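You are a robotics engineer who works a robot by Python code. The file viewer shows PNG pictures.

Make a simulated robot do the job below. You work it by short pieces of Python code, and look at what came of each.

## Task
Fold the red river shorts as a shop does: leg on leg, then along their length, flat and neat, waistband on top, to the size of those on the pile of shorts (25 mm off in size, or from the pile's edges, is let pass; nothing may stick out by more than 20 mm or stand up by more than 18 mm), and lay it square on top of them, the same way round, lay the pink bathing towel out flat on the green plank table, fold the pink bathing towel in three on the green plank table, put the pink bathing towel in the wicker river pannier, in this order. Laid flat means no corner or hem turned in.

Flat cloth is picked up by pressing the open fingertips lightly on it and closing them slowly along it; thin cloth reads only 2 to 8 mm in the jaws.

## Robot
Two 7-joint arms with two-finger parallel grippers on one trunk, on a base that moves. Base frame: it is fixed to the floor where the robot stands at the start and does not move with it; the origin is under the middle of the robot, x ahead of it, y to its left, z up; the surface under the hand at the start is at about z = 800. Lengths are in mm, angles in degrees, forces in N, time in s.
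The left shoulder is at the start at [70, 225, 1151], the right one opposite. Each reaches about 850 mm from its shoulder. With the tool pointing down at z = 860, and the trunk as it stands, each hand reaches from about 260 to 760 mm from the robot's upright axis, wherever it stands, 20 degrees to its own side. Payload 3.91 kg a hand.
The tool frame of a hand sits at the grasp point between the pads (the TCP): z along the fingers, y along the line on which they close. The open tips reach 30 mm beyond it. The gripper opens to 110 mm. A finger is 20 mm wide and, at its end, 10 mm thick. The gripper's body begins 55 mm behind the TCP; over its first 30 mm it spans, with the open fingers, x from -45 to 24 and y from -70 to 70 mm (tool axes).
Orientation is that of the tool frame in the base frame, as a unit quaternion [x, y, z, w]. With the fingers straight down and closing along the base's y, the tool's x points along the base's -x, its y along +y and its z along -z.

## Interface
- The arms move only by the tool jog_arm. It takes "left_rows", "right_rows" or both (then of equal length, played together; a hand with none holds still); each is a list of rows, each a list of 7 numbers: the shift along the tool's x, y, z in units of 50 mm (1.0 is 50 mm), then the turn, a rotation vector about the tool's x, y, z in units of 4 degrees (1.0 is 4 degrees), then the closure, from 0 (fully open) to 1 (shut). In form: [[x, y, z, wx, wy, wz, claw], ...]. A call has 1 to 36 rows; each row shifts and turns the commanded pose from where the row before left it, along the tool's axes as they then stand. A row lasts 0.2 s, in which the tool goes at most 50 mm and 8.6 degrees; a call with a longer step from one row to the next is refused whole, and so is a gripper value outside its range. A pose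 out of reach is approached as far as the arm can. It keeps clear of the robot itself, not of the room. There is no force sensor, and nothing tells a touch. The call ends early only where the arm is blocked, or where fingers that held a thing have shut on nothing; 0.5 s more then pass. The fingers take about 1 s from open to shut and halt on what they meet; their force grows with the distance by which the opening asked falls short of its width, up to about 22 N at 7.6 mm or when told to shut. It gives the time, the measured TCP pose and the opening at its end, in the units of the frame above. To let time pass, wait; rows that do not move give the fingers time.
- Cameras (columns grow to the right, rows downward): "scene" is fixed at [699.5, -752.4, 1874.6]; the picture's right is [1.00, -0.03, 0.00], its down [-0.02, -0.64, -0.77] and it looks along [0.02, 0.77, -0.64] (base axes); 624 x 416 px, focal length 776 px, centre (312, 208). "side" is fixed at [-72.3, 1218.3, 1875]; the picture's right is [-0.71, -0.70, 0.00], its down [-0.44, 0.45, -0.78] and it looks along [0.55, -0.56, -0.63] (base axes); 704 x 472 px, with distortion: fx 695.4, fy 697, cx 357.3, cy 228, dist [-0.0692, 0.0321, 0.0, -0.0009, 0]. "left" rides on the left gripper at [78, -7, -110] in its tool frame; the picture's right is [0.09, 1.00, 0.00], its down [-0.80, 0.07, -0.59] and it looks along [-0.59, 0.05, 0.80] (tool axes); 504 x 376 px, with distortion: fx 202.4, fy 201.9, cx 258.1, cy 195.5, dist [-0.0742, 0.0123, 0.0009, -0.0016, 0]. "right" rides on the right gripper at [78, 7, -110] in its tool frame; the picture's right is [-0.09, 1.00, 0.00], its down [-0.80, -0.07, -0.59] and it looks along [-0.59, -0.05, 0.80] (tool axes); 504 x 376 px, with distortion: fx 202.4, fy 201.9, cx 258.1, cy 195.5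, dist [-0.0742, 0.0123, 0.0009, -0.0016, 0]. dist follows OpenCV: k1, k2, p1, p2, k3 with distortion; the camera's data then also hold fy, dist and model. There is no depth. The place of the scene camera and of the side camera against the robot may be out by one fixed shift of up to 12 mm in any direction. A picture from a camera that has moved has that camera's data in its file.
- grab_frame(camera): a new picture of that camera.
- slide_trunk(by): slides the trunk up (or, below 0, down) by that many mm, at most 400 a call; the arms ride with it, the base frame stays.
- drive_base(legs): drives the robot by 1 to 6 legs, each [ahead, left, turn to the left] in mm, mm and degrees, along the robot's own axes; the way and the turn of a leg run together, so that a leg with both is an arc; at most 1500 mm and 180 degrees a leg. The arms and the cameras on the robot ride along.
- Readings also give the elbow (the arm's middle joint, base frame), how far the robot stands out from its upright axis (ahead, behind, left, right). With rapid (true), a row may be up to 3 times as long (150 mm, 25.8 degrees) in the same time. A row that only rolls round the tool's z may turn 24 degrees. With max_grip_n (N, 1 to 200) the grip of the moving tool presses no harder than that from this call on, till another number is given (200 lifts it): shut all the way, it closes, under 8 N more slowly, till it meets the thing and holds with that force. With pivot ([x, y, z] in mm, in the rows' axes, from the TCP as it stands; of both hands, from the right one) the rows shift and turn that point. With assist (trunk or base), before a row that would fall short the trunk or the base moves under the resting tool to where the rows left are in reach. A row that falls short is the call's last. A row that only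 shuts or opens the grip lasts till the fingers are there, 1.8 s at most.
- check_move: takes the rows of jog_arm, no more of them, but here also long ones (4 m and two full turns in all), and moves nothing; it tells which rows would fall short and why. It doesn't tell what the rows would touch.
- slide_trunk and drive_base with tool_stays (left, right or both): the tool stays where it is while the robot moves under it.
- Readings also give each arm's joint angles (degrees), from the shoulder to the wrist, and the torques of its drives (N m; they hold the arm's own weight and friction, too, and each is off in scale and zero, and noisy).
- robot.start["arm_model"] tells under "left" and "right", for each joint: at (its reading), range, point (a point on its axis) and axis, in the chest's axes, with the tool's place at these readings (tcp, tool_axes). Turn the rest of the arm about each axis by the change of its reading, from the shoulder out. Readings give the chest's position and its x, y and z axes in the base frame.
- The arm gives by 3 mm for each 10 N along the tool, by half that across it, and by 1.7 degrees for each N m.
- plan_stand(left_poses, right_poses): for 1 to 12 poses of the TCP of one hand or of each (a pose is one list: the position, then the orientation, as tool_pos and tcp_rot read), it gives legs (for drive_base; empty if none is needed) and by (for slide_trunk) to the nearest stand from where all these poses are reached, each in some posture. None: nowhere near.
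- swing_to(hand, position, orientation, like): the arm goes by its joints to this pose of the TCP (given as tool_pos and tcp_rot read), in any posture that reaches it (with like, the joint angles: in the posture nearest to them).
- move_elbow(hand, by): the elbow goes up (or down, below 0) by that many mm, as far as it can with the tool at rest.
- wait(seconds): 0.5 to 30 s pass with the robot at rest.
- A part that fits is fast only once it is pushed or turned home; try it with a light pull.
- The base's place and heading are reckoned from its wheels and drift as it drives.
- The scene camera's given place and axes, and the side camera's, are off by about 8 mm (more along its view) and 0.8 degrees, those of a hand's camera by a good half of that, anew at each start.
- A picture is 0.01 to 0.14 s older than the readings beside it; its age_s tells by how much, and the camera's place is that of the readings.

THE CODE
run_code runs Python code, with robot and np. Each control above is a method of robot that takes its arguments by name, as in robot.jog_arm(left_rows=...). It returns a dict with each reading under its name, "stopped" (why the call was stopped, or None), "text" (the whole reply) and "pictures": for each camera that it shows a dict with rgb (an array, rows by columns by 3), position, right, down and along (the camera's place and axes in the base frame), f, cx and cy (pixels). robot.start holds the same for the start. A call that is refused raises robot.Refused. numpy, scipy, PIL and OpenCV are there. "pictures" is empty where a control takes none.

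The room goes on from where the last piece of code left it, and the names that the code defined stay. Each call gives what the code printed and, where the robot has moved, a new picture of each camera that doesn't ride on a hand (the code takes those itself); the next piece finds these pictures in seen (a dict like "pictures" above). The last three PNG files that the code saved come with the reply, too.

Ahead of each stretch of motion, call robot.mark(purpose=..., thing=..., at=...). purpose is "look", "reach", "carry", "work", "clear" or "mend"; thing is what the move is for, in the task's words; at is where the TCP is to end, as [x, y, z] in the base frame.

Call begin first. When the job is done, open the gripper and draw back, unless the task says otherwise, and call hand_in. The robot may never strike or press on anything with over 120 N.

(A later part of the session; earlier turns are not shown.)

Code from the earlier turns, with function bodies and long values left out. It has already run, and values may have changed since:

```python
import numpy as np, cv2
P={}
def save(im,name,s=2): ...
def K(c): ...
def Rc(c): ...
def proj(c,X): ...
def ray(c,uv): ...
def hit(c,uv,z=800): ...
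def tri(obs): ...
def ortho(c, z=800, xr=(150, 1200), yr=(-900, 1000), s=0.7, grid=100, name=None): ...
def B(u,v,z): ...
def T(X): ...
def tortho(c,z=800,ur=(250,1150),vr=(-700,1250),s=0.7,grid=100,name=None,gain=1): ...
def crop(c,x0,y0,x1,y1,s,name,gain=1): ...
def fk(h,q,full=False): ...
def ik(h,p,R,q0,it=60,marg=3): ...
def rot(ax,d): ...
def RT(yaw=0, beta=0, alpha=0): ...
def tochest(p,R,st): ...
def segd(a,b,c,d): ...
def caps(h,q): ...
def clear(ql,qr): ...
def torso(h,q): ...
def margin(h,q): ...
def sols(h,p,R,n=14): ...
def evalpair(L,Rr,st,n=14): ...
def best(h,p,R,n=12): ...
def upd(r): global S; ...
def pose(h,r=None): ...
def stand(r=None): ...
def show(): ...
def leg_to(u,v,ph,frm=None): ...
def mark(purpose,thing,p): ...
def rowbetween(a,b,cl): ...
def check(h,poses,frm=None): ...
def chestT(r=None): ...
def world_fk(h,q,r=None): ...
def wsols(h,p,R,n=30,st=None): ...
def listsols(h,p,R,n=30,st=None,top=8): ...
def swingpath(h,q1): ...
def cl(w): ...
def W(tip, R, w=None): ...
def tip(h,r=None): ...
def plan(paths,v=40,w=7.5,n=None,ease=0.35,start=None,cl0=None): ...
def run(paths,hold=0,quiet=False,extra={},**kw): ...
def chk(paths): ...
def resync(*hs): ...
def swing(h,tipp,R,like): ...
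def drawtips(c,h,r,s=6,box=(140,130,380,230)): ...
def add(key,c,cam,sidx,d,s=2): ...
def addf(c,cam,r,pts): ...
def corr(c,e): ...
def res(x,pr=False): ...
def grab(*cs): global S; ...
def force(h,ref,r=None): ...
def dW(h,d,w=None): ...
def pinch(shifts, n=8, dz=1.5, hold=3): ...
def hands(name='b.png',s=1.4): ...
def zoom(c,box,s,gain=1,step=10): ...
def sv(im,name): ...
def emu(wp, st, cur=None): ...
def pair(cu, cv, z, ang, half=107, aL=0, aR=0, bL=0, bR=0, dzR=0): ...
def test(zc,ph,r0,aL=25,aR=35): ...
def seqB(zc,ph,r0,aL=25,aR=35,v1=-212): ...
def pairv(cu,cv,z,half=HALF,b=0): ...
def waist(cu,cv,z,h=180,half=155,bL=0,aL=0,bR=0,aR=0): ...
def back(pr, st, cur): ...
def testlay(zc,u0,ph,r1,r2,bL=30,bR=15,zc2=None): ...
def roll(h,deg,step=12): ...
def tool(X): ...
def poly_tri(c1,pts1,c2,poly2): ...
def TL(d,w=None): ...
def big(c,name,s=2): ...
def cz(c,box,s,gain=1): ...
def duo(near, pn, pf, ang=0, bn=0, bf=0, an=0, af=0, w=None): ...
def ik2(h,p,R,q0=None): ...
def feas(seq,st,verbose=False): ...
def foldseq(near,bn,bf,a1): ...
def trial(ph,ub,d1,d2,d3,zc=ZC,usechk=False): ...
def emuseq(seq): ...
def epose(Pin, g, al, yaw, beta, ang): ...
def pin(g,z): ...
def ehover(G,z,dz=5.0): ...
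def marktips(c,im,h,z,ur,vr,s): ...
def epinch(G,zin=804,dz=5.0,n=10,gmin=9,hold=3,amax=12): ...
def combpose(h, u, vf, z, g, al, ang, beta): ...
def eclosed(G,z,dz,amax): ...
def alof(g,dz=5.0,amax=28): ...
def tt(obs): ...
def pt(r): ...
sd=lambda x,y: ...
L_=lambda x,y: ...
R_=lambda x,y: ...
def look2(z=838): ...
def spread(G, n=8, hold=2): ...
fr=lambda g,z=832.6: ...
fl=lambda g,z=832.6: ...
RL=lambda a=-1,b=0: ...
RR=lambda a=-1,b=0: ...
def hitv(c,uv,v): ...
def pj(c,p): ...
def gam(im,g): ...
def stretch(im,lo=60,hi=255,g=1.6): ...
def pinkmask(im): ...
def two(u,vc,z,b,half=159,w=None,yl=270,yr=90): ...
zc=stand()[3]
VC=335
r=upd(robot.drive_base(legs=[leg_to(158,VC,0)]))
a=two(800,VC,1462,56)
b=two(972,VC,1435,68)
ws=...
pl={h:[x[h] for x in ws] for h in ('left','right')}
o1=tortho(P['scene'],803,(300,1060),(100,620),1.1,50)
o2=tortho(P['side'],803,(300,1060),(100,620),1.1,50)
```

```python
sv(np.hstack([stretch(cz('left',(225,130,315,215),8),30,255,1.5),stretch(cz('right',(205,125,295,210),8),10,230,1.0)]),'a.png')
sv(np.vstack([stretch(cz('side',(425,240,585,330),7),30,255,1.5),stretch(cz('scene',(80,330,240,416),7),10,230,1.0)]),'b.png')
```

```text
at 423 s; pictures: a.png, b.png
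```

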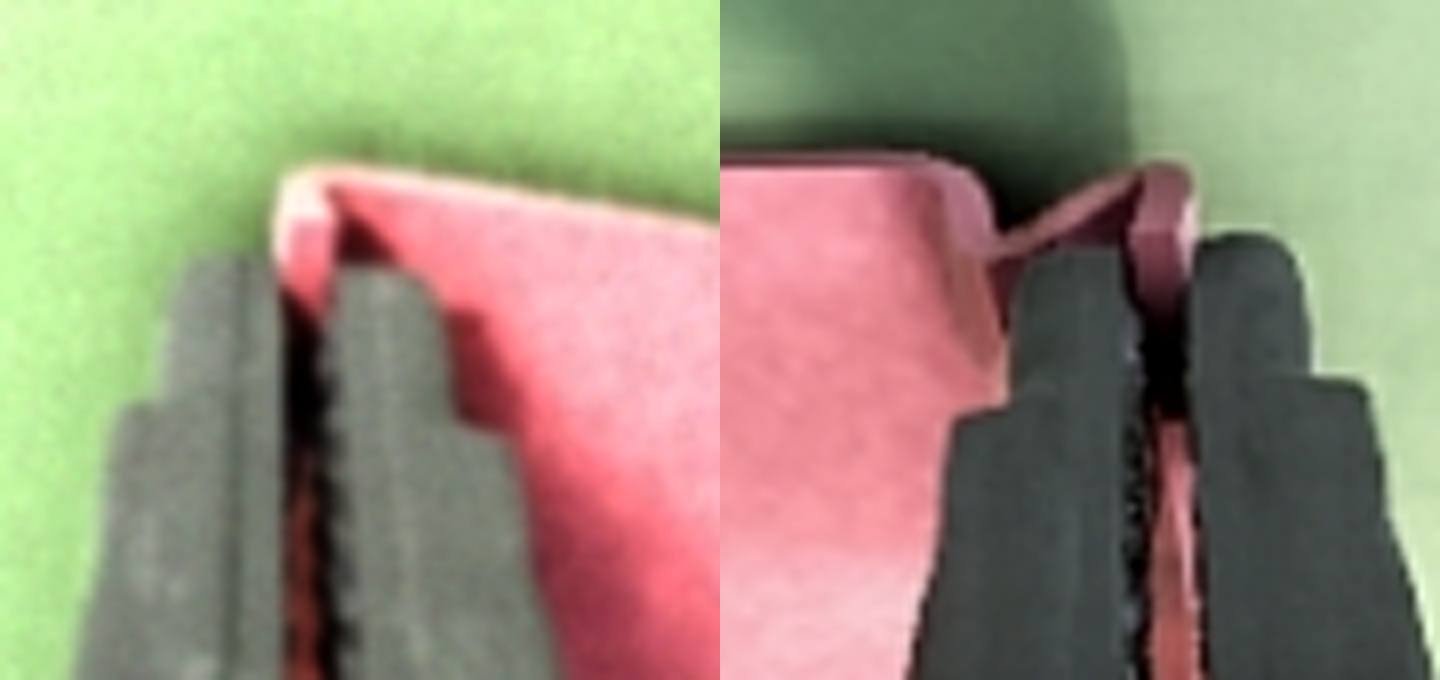

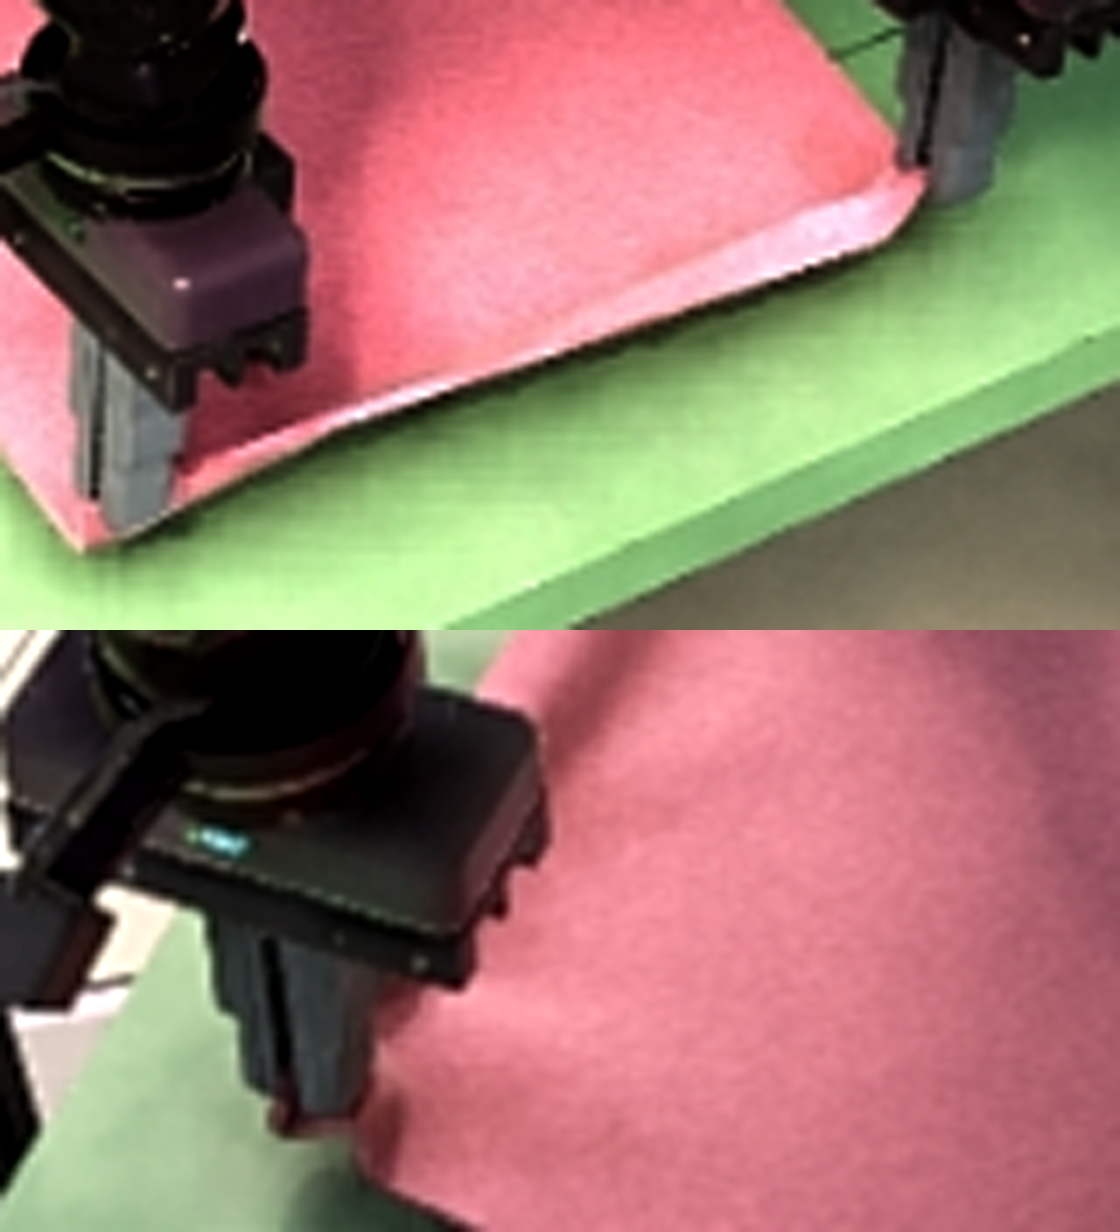

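```python
mark('clear','pink bathing towel',(380,VC+159,930))
pl={'left':[W((384,494,824),RT(270,-4),56)],'right':[W((374,175,826),RT(90,-4),66)]}
run(pl,n=5,hold=1,quiet=True)
grab('left','right');hands('c.png')
pl={'left':[W((386,488,885),RT(268,0),56)],'right':[W((374,180,885),RT(88,0),60)]}
run(pl,v=22)
grab('scene','side','left','right');hands('b.png')
o1=tortho(P['scene'],803,(300,1060),(60,580),1.1,50);o2=tortho(P['side'],803,(300,1060),(60,580),1.1,50)
sv(np.hstack([o1,o2]),'a.png')
```

```text
left rows 5 tip [387.6 487.9 885.2] err [ 1.7 -0.3  0.2] ang 0.4 w 56.2 q [65.0, 42.6, -121.4, 119.0, -53.0, -38.4, 67.4] tq [9.76, 1.06, 4.17, 4.93, -0.1, 0.03, 0.05]
right rows 5 tip [374.1 178.9 884.1] err [ 0.1 -1.1 -0.9] ang 0.15 w 59.8 q [64.2, 42.7, -122.4, 120.0, -51.7, -40.1, 70.4] tq [9.49, 1.87, 4.14, 4.46, -0.16, 0.04, 0.0]
at 426 s; pictures: scene, side, c.png, b.png, a.png
```

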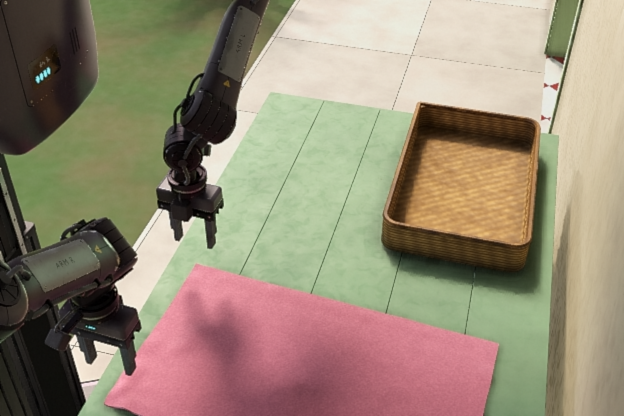

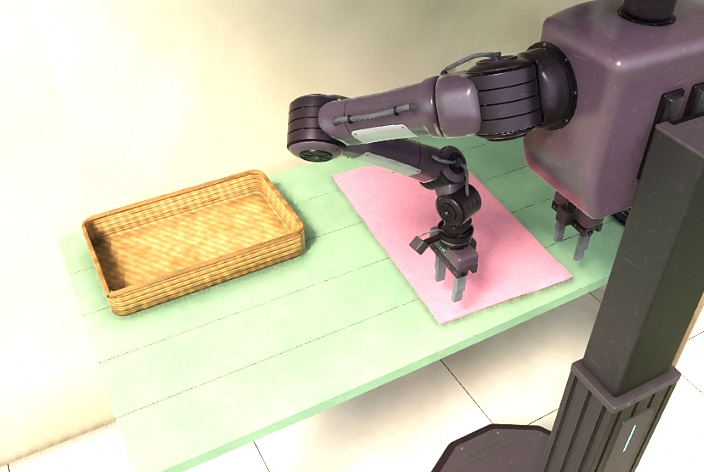

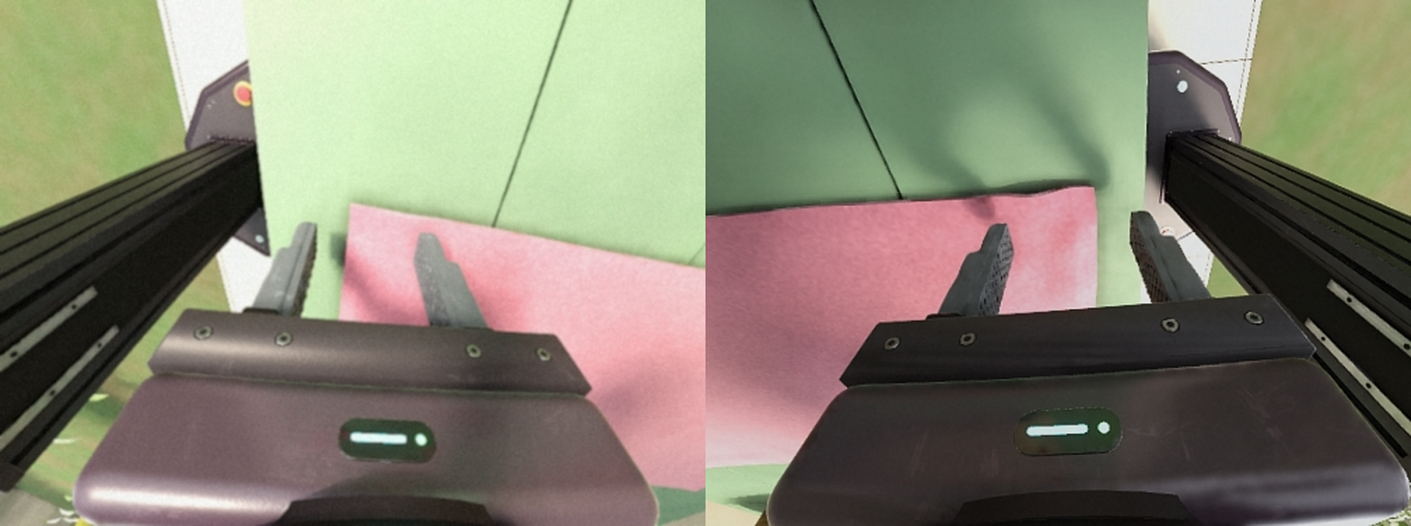

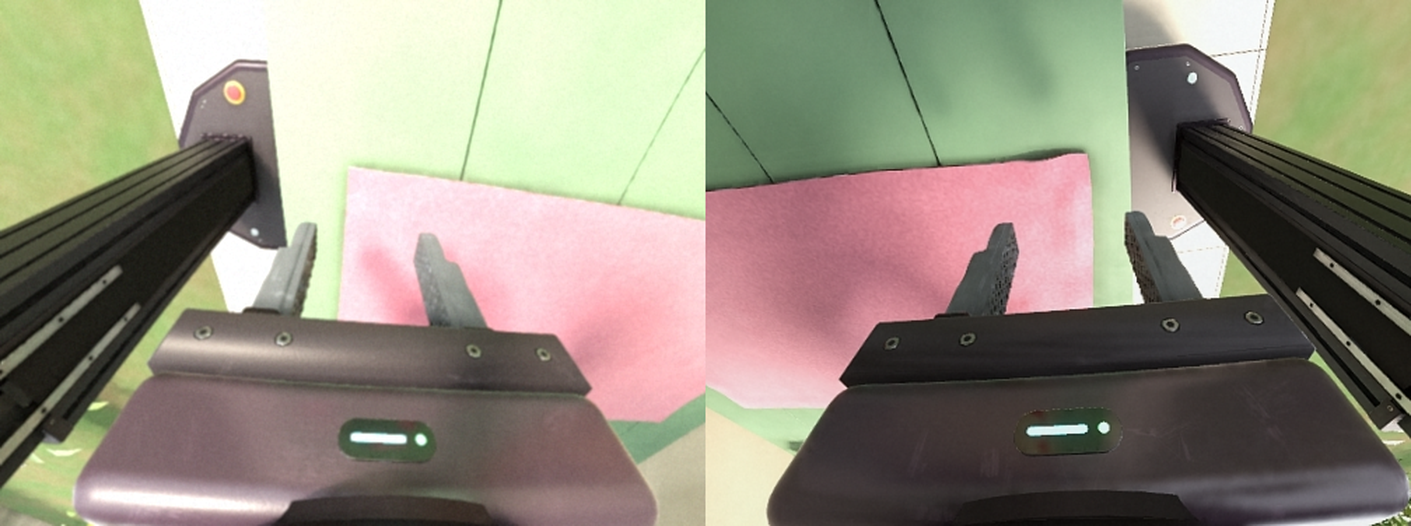

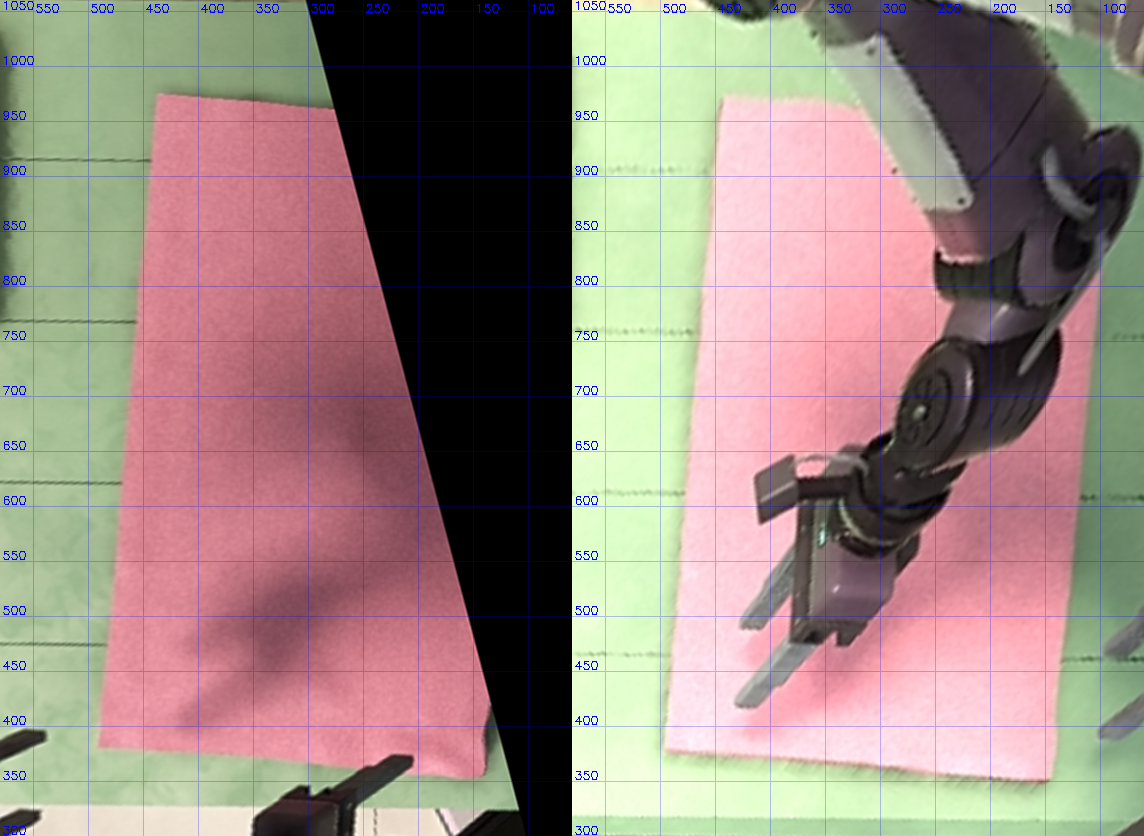

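```python
o1=tortho(P['left'],803,(330,530),(400,560),3.5,20);o2=tortho(P['right'],803,(330,530),(100,260),3.5,20)
sv(np.hstack([o1,o2]),'a.png')
NL=T(hit(P['left'],(350/1.4,167.5/1.4),803));NR=T(hit(P['right'],((1088-706)/1.4,154/1.4),803));print(NL,NR,np.linalg.norm(NL-NR))
```

```text
[373.87500552 506.294976   803.        ] [357.14506124 158.47754872 803.        ] 348.21954821573934
at 426 s; pictures: a.png
```

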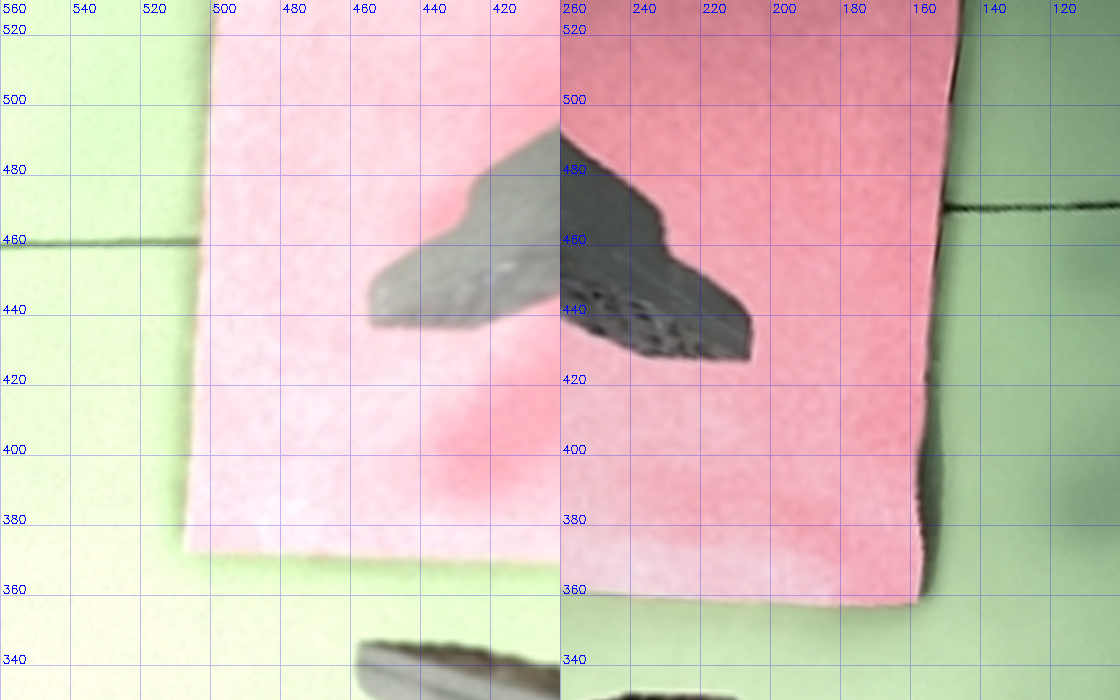

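```python
TO=np.array([365.3,332.5]);TA=-3.3
def tw(s,z,b,w=None,t=156,dt=0):
    Rz=rot('z',TA);o={}
    for h,sg,y in (('left',1,270),('right',-1,90)):
        p=np.r_[TO,0]+Rz@np.array([s,sg*t+dt,z]);o[h]=W(p,Rz@RT(y,b),w)
    return o
def cat(ws): return {h:[x[h] for x in ws] for h in ('left','right')}
f1=[tw(12,825,3,32),tw(12,800.2,3,32),tw(40,850,3),tw(100,922,5),tw(190,942,9),tw(280,905,14),tw(330,846,18),tw(344,825,20),tw(362,830,18)]
print(feas(f1,tuple(stand()),True)[:2]);t=chk(cat(f1))
```

```text
[  65.   34. -135.  109.  -35.  -39.   61.] [  63.   35. -134.  110.  -35.  -41.   67.] 0.0 216 86 71
[  62.   32. -135.  104.  -31.  -37.   59.] [  61.   33. -135.  105.  -31.  -40.   65.] 0.0 216 85 70
[  70.   35. -132.  111.  -41.  -35.   63.] [  68.   37. -131.  113.  -41.  -38.   69.] 0.0 216 109 96
[  80.   39. -126.  117.  -52.  -29.   68.] [  79.   41. -125.  119.  -53.  -32.   74.] 0.2 216 151 140
[  84.   36. -122.  107.  -53.  -22.   64.] [  84.   40. -122.  111.  -54.  -25.   69.] 0.1 216 224 215
[  80.   29. -122.   88.  -45.  -19.   54.] [  80.   34. -122.   92.  -45.  -22.   58.] 0.0 216 244 250
[  72.   21. -124.   69.  -35.  -16.   47.] [  72.   26. -123.   74.  -35.  -19.   51.] 0.3 216 234 242
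[  69.   18. -124.   62.  -31.  -15.   45.] [  69.   23. -124.   67.  -31.  -19.   49.] 0.0 216 230 238
[  69.   15. -124.   55.  -34.  -10.   44.] [  70.   21. -123.   62.  -34.  -13.   49.] 0.0 216 226 236
(np.float64(0.2648001215785687), np.float64(70.41694103367288))
every row is in reach
at 426 s; pictures: scene, side
```

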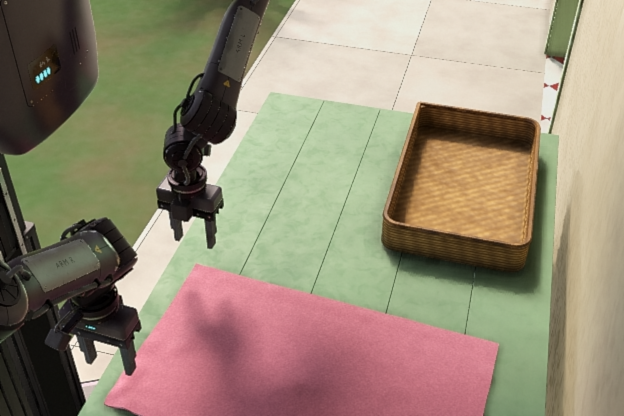

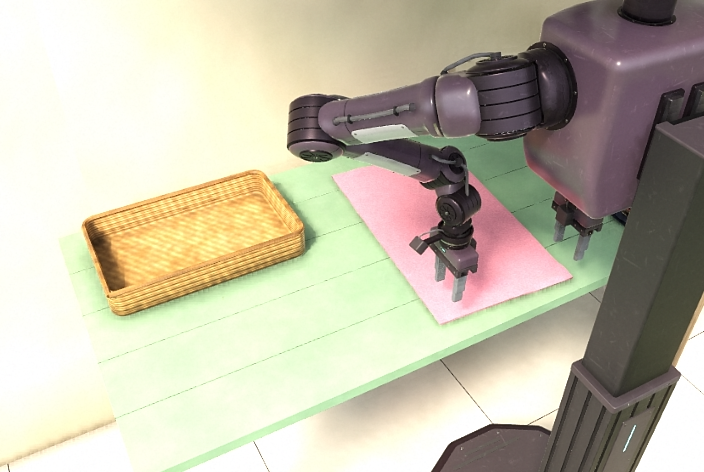

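```python
upd(robot.wait(seconds=2))
mark('reach','pink bathing towel',(386,487,832))
run(cat([tw(11.5,826,3,32),tw(11.5,800.3,3,32)]),v=16,hold=1)
d=rot('z',TA)@np.array([13,0,0.])
pinch({'left':d,'right':d},n=7,dz=1.2)
mark('work','pink bathing towel',(718,468,853))
run(cat([tw(36,846,3)]),v=16)
grab('scene','side','left','right');hands('b.png')
```

```text
left rows 9 tip [386.8 487.8 802.1] err [ 0.8 -0.   1.7] ang 0.58 w 31.5 q [54.9, 38.0, -125.1, 104.6, -34.5, -42.1, 51.6] tq [7.34, 1.78, 2.79, 4.53, 0.18, 0.37, -0.01]
right rows 9 tip [369.6 175.2 802.1] err [ 1.5 -0.9  1.7] ang 0.62 w 31.2 q [52.4, 39.9, -124.2, 106.0, -32.5, -44.5, 54.9] tq [7.03, 3.31, 1.79, 3.6, -0.17, 0.32, -0.08]
left tip [398.4 486.5 803.3] err [-0.3 -0.5  1.8] w 5.4
right tip [380.5 175.3 803.1] err [-0.5 -0.2  1.5] w 4.2
left rows 5 tip [411.7 486.2 846.6] err [ 1.4 -0.1  0.6] ang 0.34 w 5.1 q [59.4, 41.4, -119.9, 110.8, -45.2, -40.7, 56.6] tq [10.1, 1.79, 4.09, 4.78, -0.2, -0.31, 0.09]
right rows 5 tip [393.5 174.2 845.1] err [ 1.1 -0.6 -1. ] ang 0.47 w 4.2 q [56.6, 43.9, -119.3, 112.5, -42.8, -43.4, 59.4] tq [9.03, 3.57, 3.5, 4.26, -0.16, -0.25, -0.09]
at 434 s; pictures: scene, side, b.png
```

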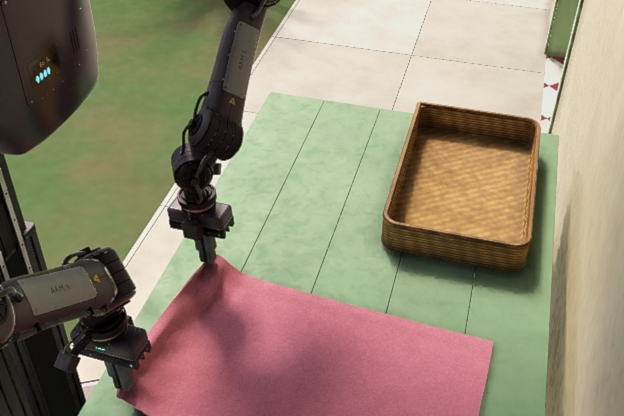

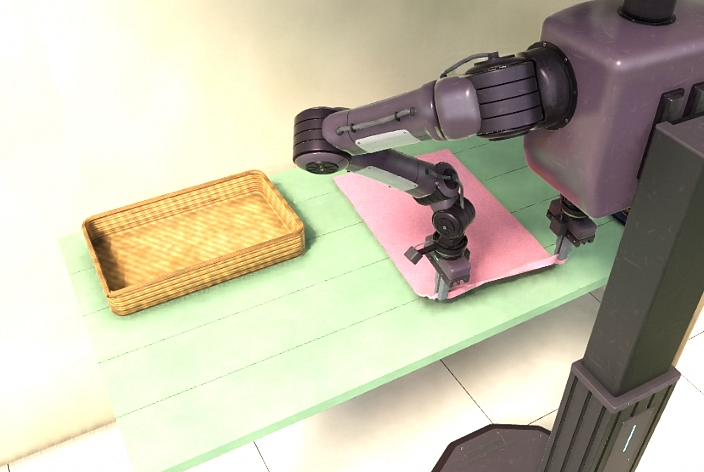

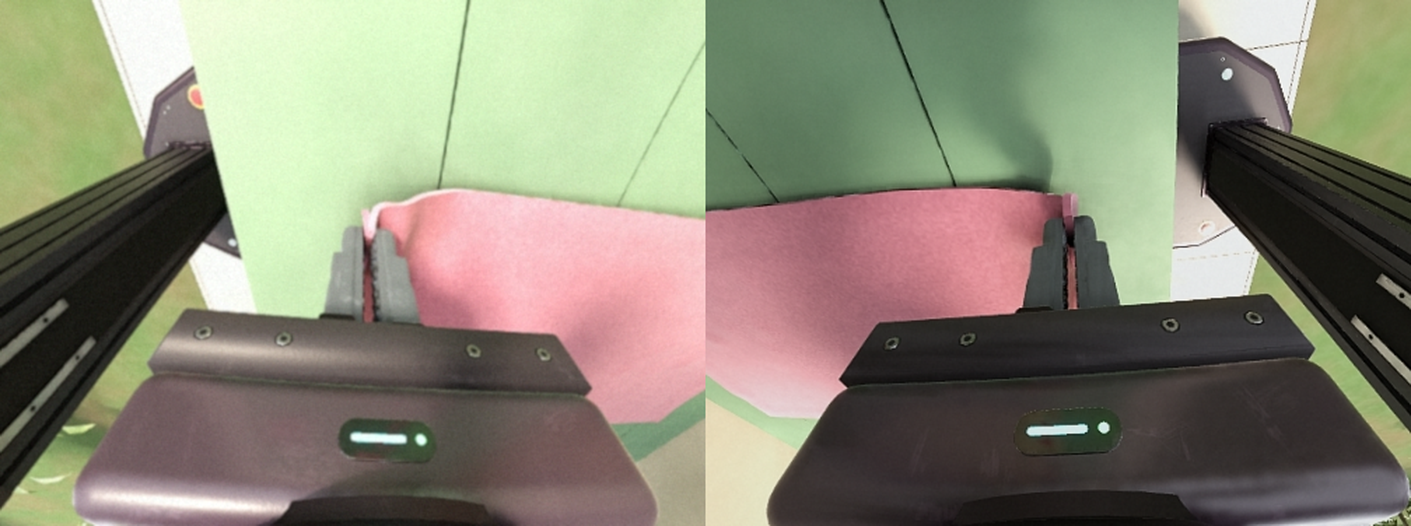

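```python
run(cat([tw(85,900,5),tw(175,935,9),tw(265,902,14),tw(305,860,18)]),v=26,w=4)
grab('scene','side','left','right');hands('b.png')
o1=tortho(P['left'],803,(480,1000),(380,560),1.6,50);o2=tortho(P['right'],803,(480,1000),(80,260),1.6,50)
o3=tortho(P['side'],803,(480,1000),(60,560),1.6,50)
sv(np.hstack([o1,o2,o3]),'a.png')
```

```text
left rows 15 tip [680.4 470.2 860.6] err [ 1.7 -0.6  0.7] ang 0.41 w 5.1 q [67.4, 29.0, -111.6, 78.6, -40.7, -26.0, 41.9] tq [17.17, 1.44, 6.03, 1.8, 0.37, -0.53, 0.05]
right rows 15 tip [661.7 157.9 859.4] err [ 0.9 -1.3 -0.6] ang 0.1 w 4.0 q [67.0, 34.4, -112.0, 83.2, -39.7, -28.4, 45.7] tq [16.11, 2.85, 6.51, 0.77, 0.17, -0.33, -0.11]
at 437 s; pictures: scene, side, b.png, a.png
```

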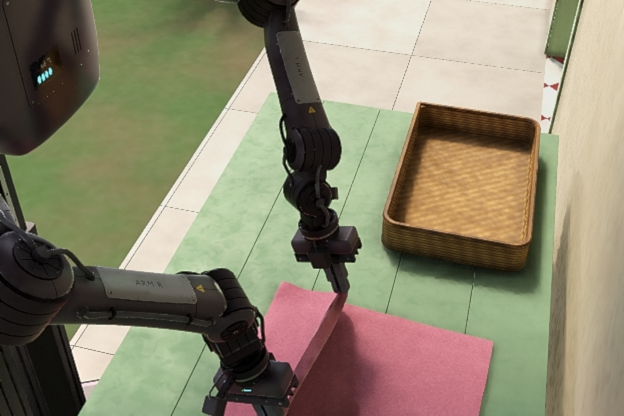

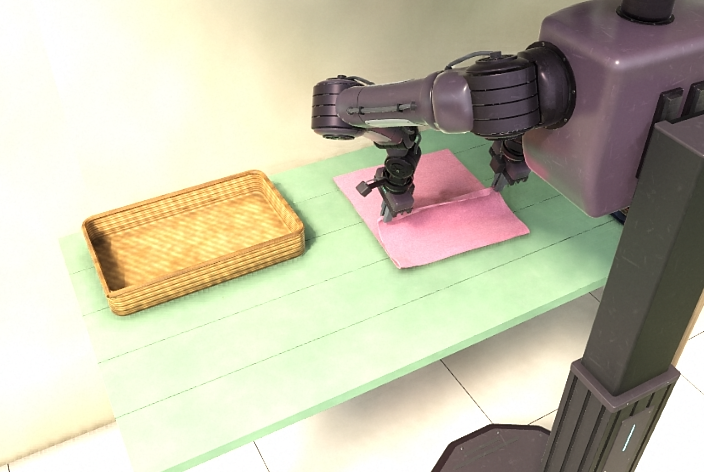

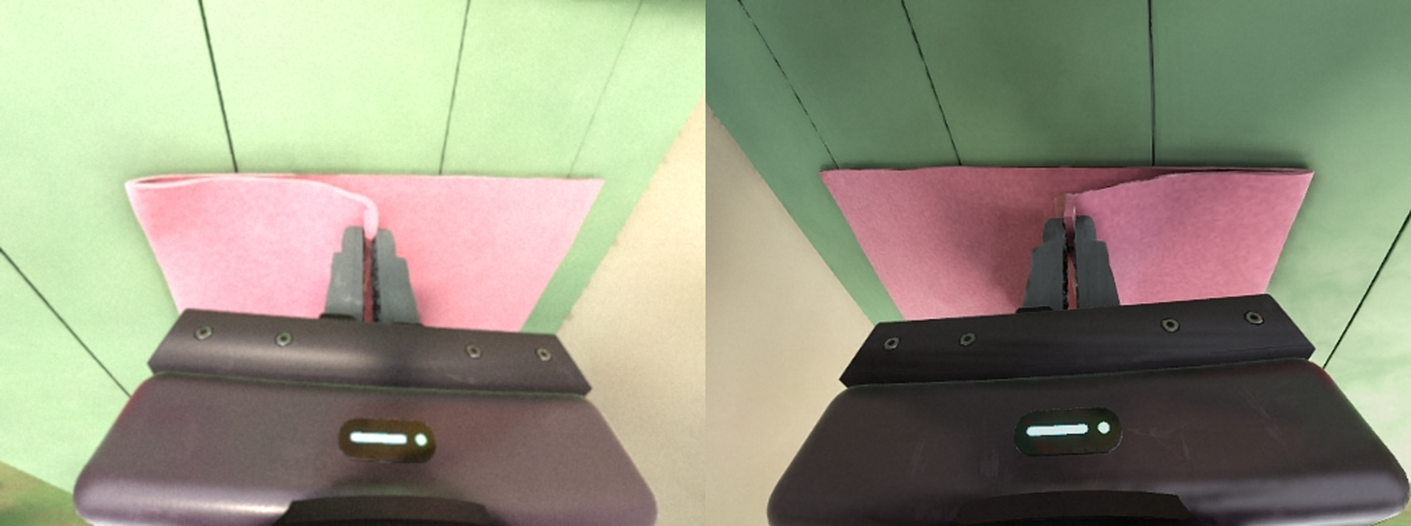

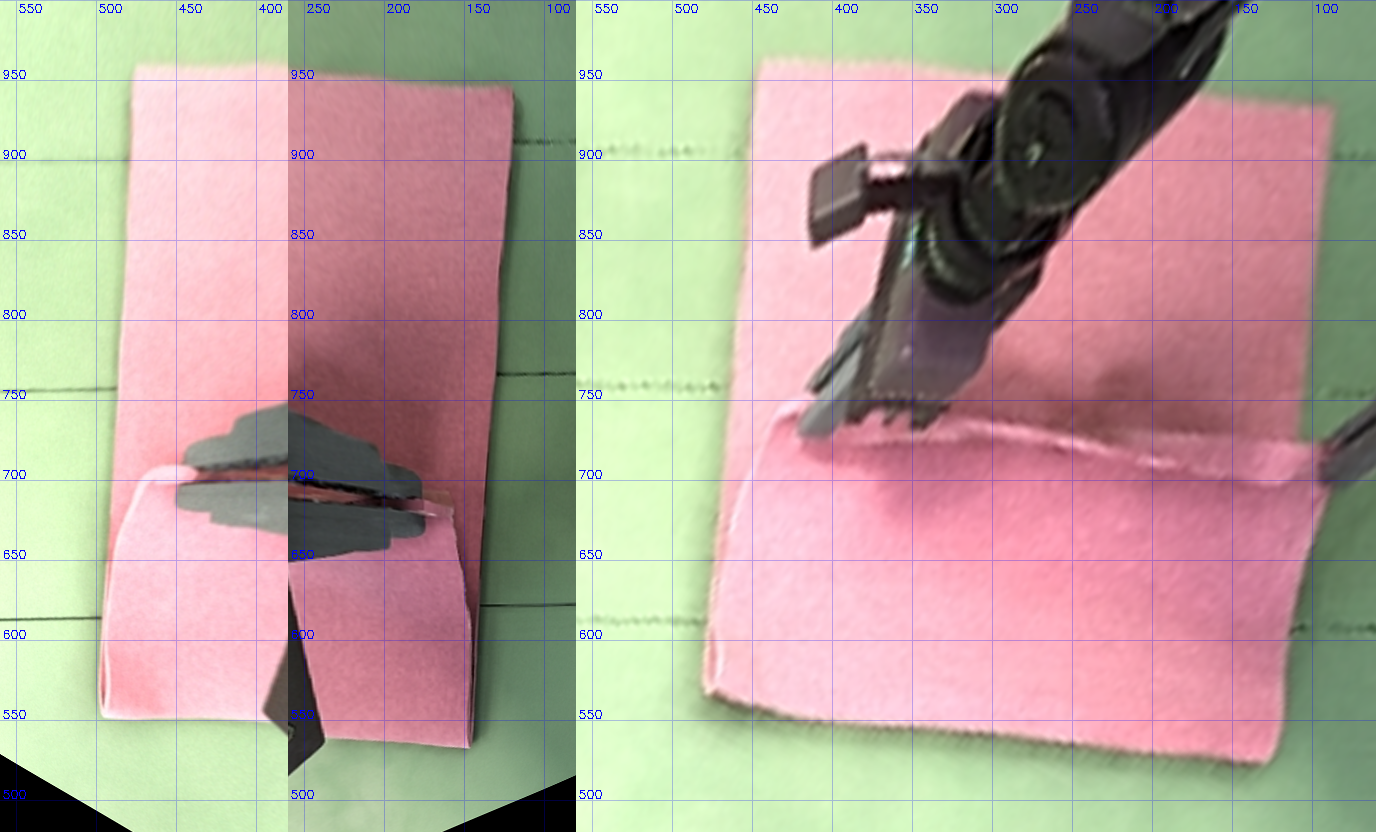

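```python
run(cat([tw(328,838,19),tw(339,825,20)]),v=14,w=4,quiet=True)
mark('clear','pink bathing towel',(735,466,930))
run(cat([tw(352,830,17,64)]),n=5,hold=1,quiet=True)
pl=cat([tw(352,880,16,60),tw(360,960,14,44)])
if 'every row' in chk(pl): run(pl,v=28)
grab('scene','side','left','right');hands('b.png')
o1=tortho(P['left'],805,(480,1000),(380,560),1.6,50);o2=tortho(P['right'],805,(480,1000),(80,260),1.6,50)
o3=tortho(P['side'],805,(480,1000),(60,560),1.6,50)
sv(np.hstack([o1,o2,o3]),'a.png')
```

```text
every row is in reach
left rows 7 tip [735.1 466.6 960.1] err [ 1.3 -0.9  0.1] ang 0.28 w 45.1 q [78.5, 27.5, -105.7, 76.5, -57.0, -15.7, 44.5] tq [19.15, 0.85, 7.17, 1.47, 0.4, -0.25, 0.02]
right rows 7 tip [716.5 154.5 959.9] err [ 0.7 -1.6 -0.1] ang 0.26 w 42.9 q [77.4, 34.5, -104.2, 82.1, -57.7, -18.4, 48.2] tq [18.08, 1.29, 7.81, 0.27, 0.25, -0.2, -0.07]
at 442 s; pictures: scene, side, b.png, a.png
```

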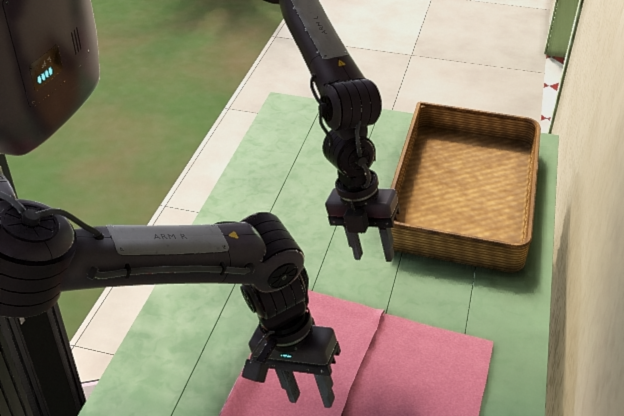

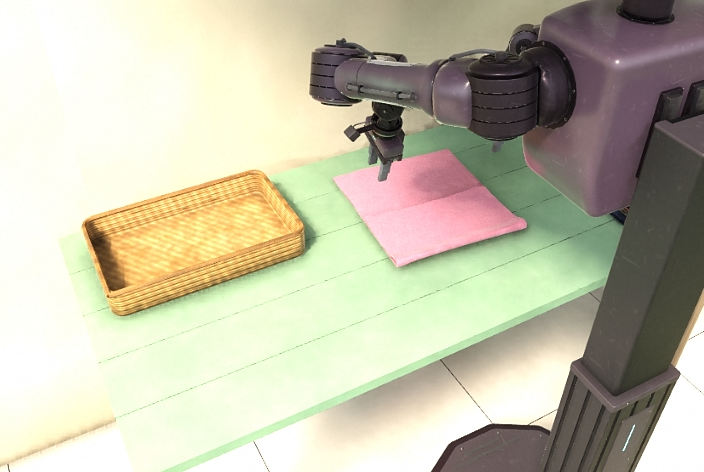

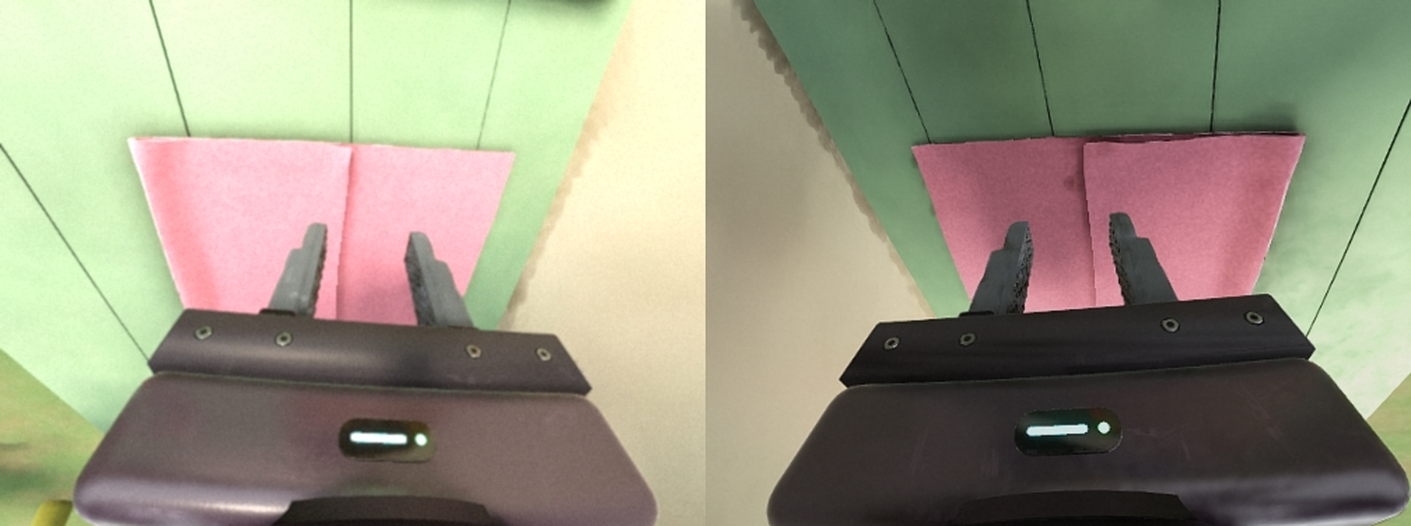

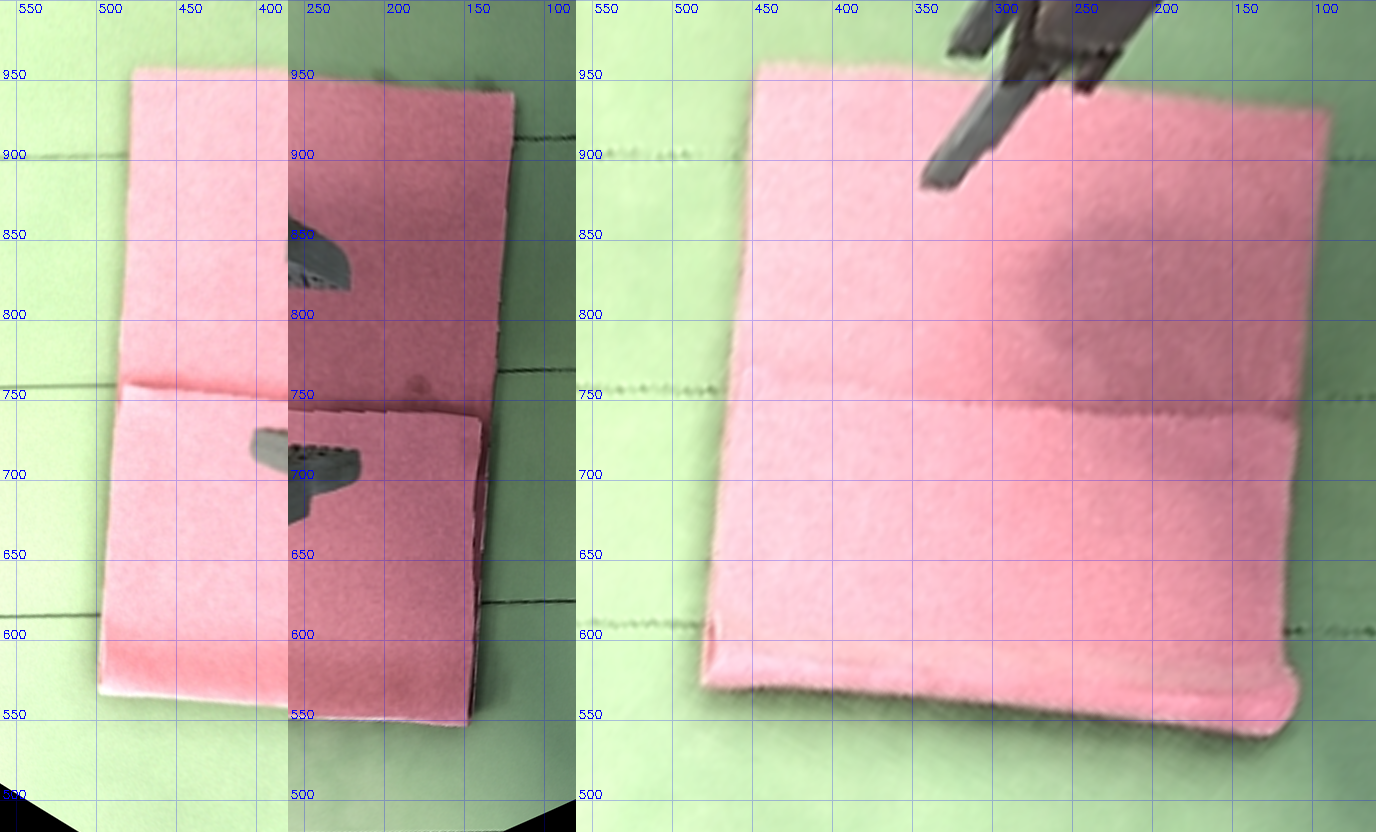

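```python
SF=586.5
def f2seq(bend=-5):
    return [tw(SF-12,865,-3,32,dt=0),tw(SF-12,800.3,-3,32),tw(SF-38,846,-3),tw(SF-90,900,-2),tw(SF-180,935,0),tw(SF-270,905,bend/2),tw(SF-320,850,bend),tw(SF-340,830,bend),tw(SF-355,835,bend),tw(SF-365,900,bend),tw(215,808,5)]
for ub,z_ in [(320,1180),(345,1180),(345,1240),(370,1240),(330,1220)]:
    st_=(ub,305,-3,z_)
    print(st_,feas([(st_,x) for x in f2seq()],None)[:2])
```

```text
(320, 305, -3, 1180) (np.float64(16.702459802199222), -99)
(345, 305, -3, 1180) (np.float64(7.7350422876993985), -99)
(345, 305, -3, 1240) (np.float64(16.022406186688354), -99)
(370, 305, -3, 1240) (np.float64(31.405670897749346), -99)
(330, 305, -3, 1220) (np.float64(13.366996791294289), -99)
at 442 s; pictures: none, as the robot has not moved
```

```python
for st_ in [(330,305,-3,1220),(300,305,-3,1180)]:
    print(st_);feas([(st_,x) for x in f2seq()],None,True)
    print([np.round(x['left'][0]) for x in f2seq()])
for ub,z_ in [(330,1240),(360,1280),(380,1300),(400,1330)]:
    st_=(ub,305,-3,z_)
    for bend in (0,10):
        print(st_,bend,feas([(st_,x) for x in f2seq(bend)],None)[:2])
```

```text
(330, 305, -3, 1220)
[  96.   14. -122.   51.  -71.   25.   38.] [  94.    7. -119.   47.  -74.   24.   41.] 0.0 168 227 219
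[  88.   11. -125.   44.  -65.   25.   38.] [  86.    4. -122.   39.  -68.   24.   40.] 0.0 168 223 214
[  95.   20. -119.   61.  -70.   19.   43.] [  93.   13. -116.   57.  -72.   18.   46.] 0.0 182 234 227
[ 102.   31. -115.   83.  -74.   14.   51.] [  99.   24. -110.   81.  -77.   12.   56.] 0.0 195 246 241
[ 108.   44. -111.  111.  -78.    9.   65.] [ 103.   35. -105.  108.  -80.    8.   72.] 0.0 208 234 229
[ 105.   51. -112.  127.  -77.    4.   75.] [ 100.   40. -105.  125.  -79.    4.   84.] 0.0 214 190 180
[  97.   51. -117.  131.  -72.   -5.   77.] [  92.   39. -110.  128.  -74.   -5.   87.] 0.2 216 167 136
[  94.   51. -119.  132.  -70.  -10.   77.] [  90.   39. -113.  129.  -72.   -9.   89.] 0.0 216 153 120
[  95.   52. -119.  135.  -70.  -11.   79.] [  90.   39. -112.  132.  -73.  -10.   92.] 0.0 216 141 107
[  99.   54. -108.  140.  -80.    3.   84.] [  96.   41. -103.  140.  -80.    1.   99.] 2.1 211 137 101
[  72.   58. -106.  140.  -75.  -35.   79.] [  80.   37. -114.  137.  -75.  -31.   98.] 0.0 215 115 77
[array([949., 455., 895.]), array([949., 455., 830.]), array([923., 457., 876.]), array([871., 460., 930.]), array([780., 465., 965.]), array([692., 470., 935.]), array([643., 473., 880.]), array([623., 474., 860.]), array([608., 475., 865.]), array([598., 475., 930.]), array([586., 476., 838.])]
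(300, 305, -3, 1180)
[  97.    5. -128.   34.  -76.   36.   30.] [  94.   -4. -128.   26.  -79.   38.   32.] 0.1 138 216 203
[  89.    2. -131.   28.  -70.   37.   31.] [  86.   -7. -135.   20.  -71.   41.   34.] 0.3 137 212 198
[  96.   14. -118.   48.  -76.   23.   34.] [  93.    7. -112.   43.  -80.   20.   37.] 0.0 171 228 219
[ 104.   27. -112.   74.  -80.   18.   45.] [ 103.   20. -111.   72.  -80.   18.   51.] 0.1 185 242 235
[ 113.   41. -112.  104.  -80.   16.   61.] [ 111.   32. -108.  102.  -80.   16.   69.] 0.0 199 243 237
[ 112.   49. -111.  123.  -79.   12.   72.] [ 108.   38. -107.  120.  -79.   12.   81.] 0.0 209 205 198
[ 105.   51. -115.  129.  -75.    4.   75.] [ 101.   38. -111.  126.  -74.    5.   86.] 0.2 214 186 164
[ 102.   51. -117.  131.  -73.   -1.   77.] [  99.   38. -112.  128.  -73.    0.   88.] 0.0 216 176 145
[ 103.   52. -117.  134.  -73.   -1.   79.] [  99.   39. -112.  132.  -73.    0.   91.] 0.0 216 164 131
[ 111.   55. -110.  140.  -80.   12.   83.] [ 107.   41. -104.  138.  -78.   12.   96.] 0.2 215 139 122
[  80.   58. -102.  140.  -80.  -23.   81.] [  95.   36. -116.  138.  -72.  -19.   99.] 0.1 215 139 101
[array([949., 455., 895.]), array([949., 455., 830.]), array([923., 457., 876.]), array([871., 460., 930.]), array([780., 465., 965.]), array([692., 470., 935.]), array([643., 473., 880.]), array([623., 474., 860.]), array([608., 475., 865.]), array([598., 475., 930.]), array([586., 476., 838.])]
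(330, 305, -3, 1240) 0 (np.float64(19.458006828535943), -99)
(330, 305, -3, 1240) 10 (np.float64(1.5335875200459448), -99)
(360, 305, -3, 1280) 0 (np.float64(18.934309369698), -99)
(360, 305, -3, 1280) 10 (np.float64(40.04077897572197), -99)
(380, 305, -3, 1300) 0 (np.float64(17.923953603056702), -99)
(380, 305, -3, 1300) 10 (np.float64(36.10504540744042), -99)
(400, 305, -3, 1330) 0 (np.float64(6.422982860983224), -99)
(400, 305, -3, 1330) 10 (np.float64(19.550919467919133), -99)
at 442 s; pictures: none, as the robot has not moved
```

```python
for st_ in [(315,305,-3,1200),(325,305,-3,1220),(305,305,-3,1190)]:
    seq=[(st_,x) for x in f2seq(-2)[:9]+[tw(SF-350,885,-2)]]
    print(st_,feas(seq,None)[:2]);t=chk(emuseq(seq))
print([np.round(x[0]) for x in emuseq(seq[:1])['left']])
```

```text
(315, 305, -3, 1200) (np.float64(2.841520834295109), -99)
every row is in reach
(325, 305, -3, 1220) (np.float64(3.127923691211438), -99)
every row is in reach
(305, 305, -3, 1190) (np.float64(0.21645557653627356), np.float64(121.59246350114876))
every row is in reach
[array([ 790.,  514., 1126.])]
at 442 s; pictures: scene, side
```

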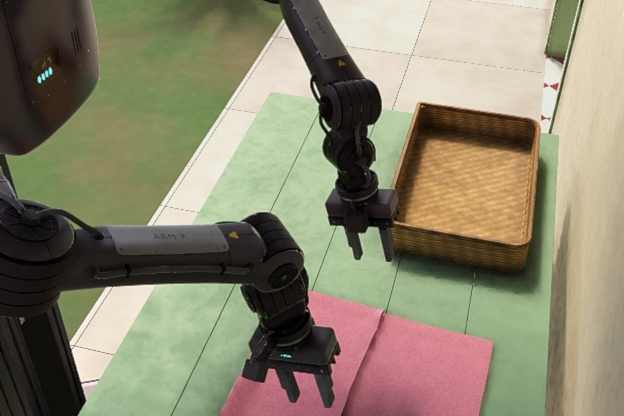

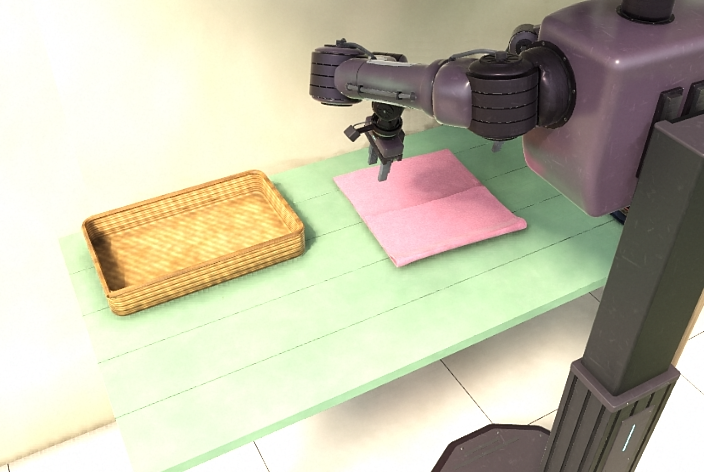

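```python
F3=(312,335,-3.3,1200)
mark('reach','pink bathing towel',(947,455,832))
hv=tw(SF-14,875,-2,32)
pl={h:[emu(hv[h],F3)] for h in hv}
if 'every row' in chk(pl):
    run(pl,v=35,w=5,quiet=True)
    r=upd(robot.drive_base(legs=[leg_to(*F3[:3])]));resync();print(r.get('stopped'))
    r=upd(robot.slide_trunk(by=float(F3[3]-stand()[3])));resync()
    print(r.get('stopped'),stand(),tip('left'),tip('right'))
grab('scene','side','left','right');hands('b.png')
ims=[]
for h,ur,vr in (('left',(860,1000),(400,540)),('right',(860,1000),(70,210))):
    im=tortho(P[h],803,ur,vr,5,20,None,1.0);ims.append(marktips(P[h],im,h,804,ur,vr,5))
sv(np.hstack(ims),'a.png')
```

```text
every row is in reach
None
None [ 306.63246287  333.46505471   -3.2        1202.1       ] [943.14625072 457.65978046 876.21735241] [927.09602041 145.6985811  875.31776423]
at 450 s; pictures: scene, side, b.png, a.png
```

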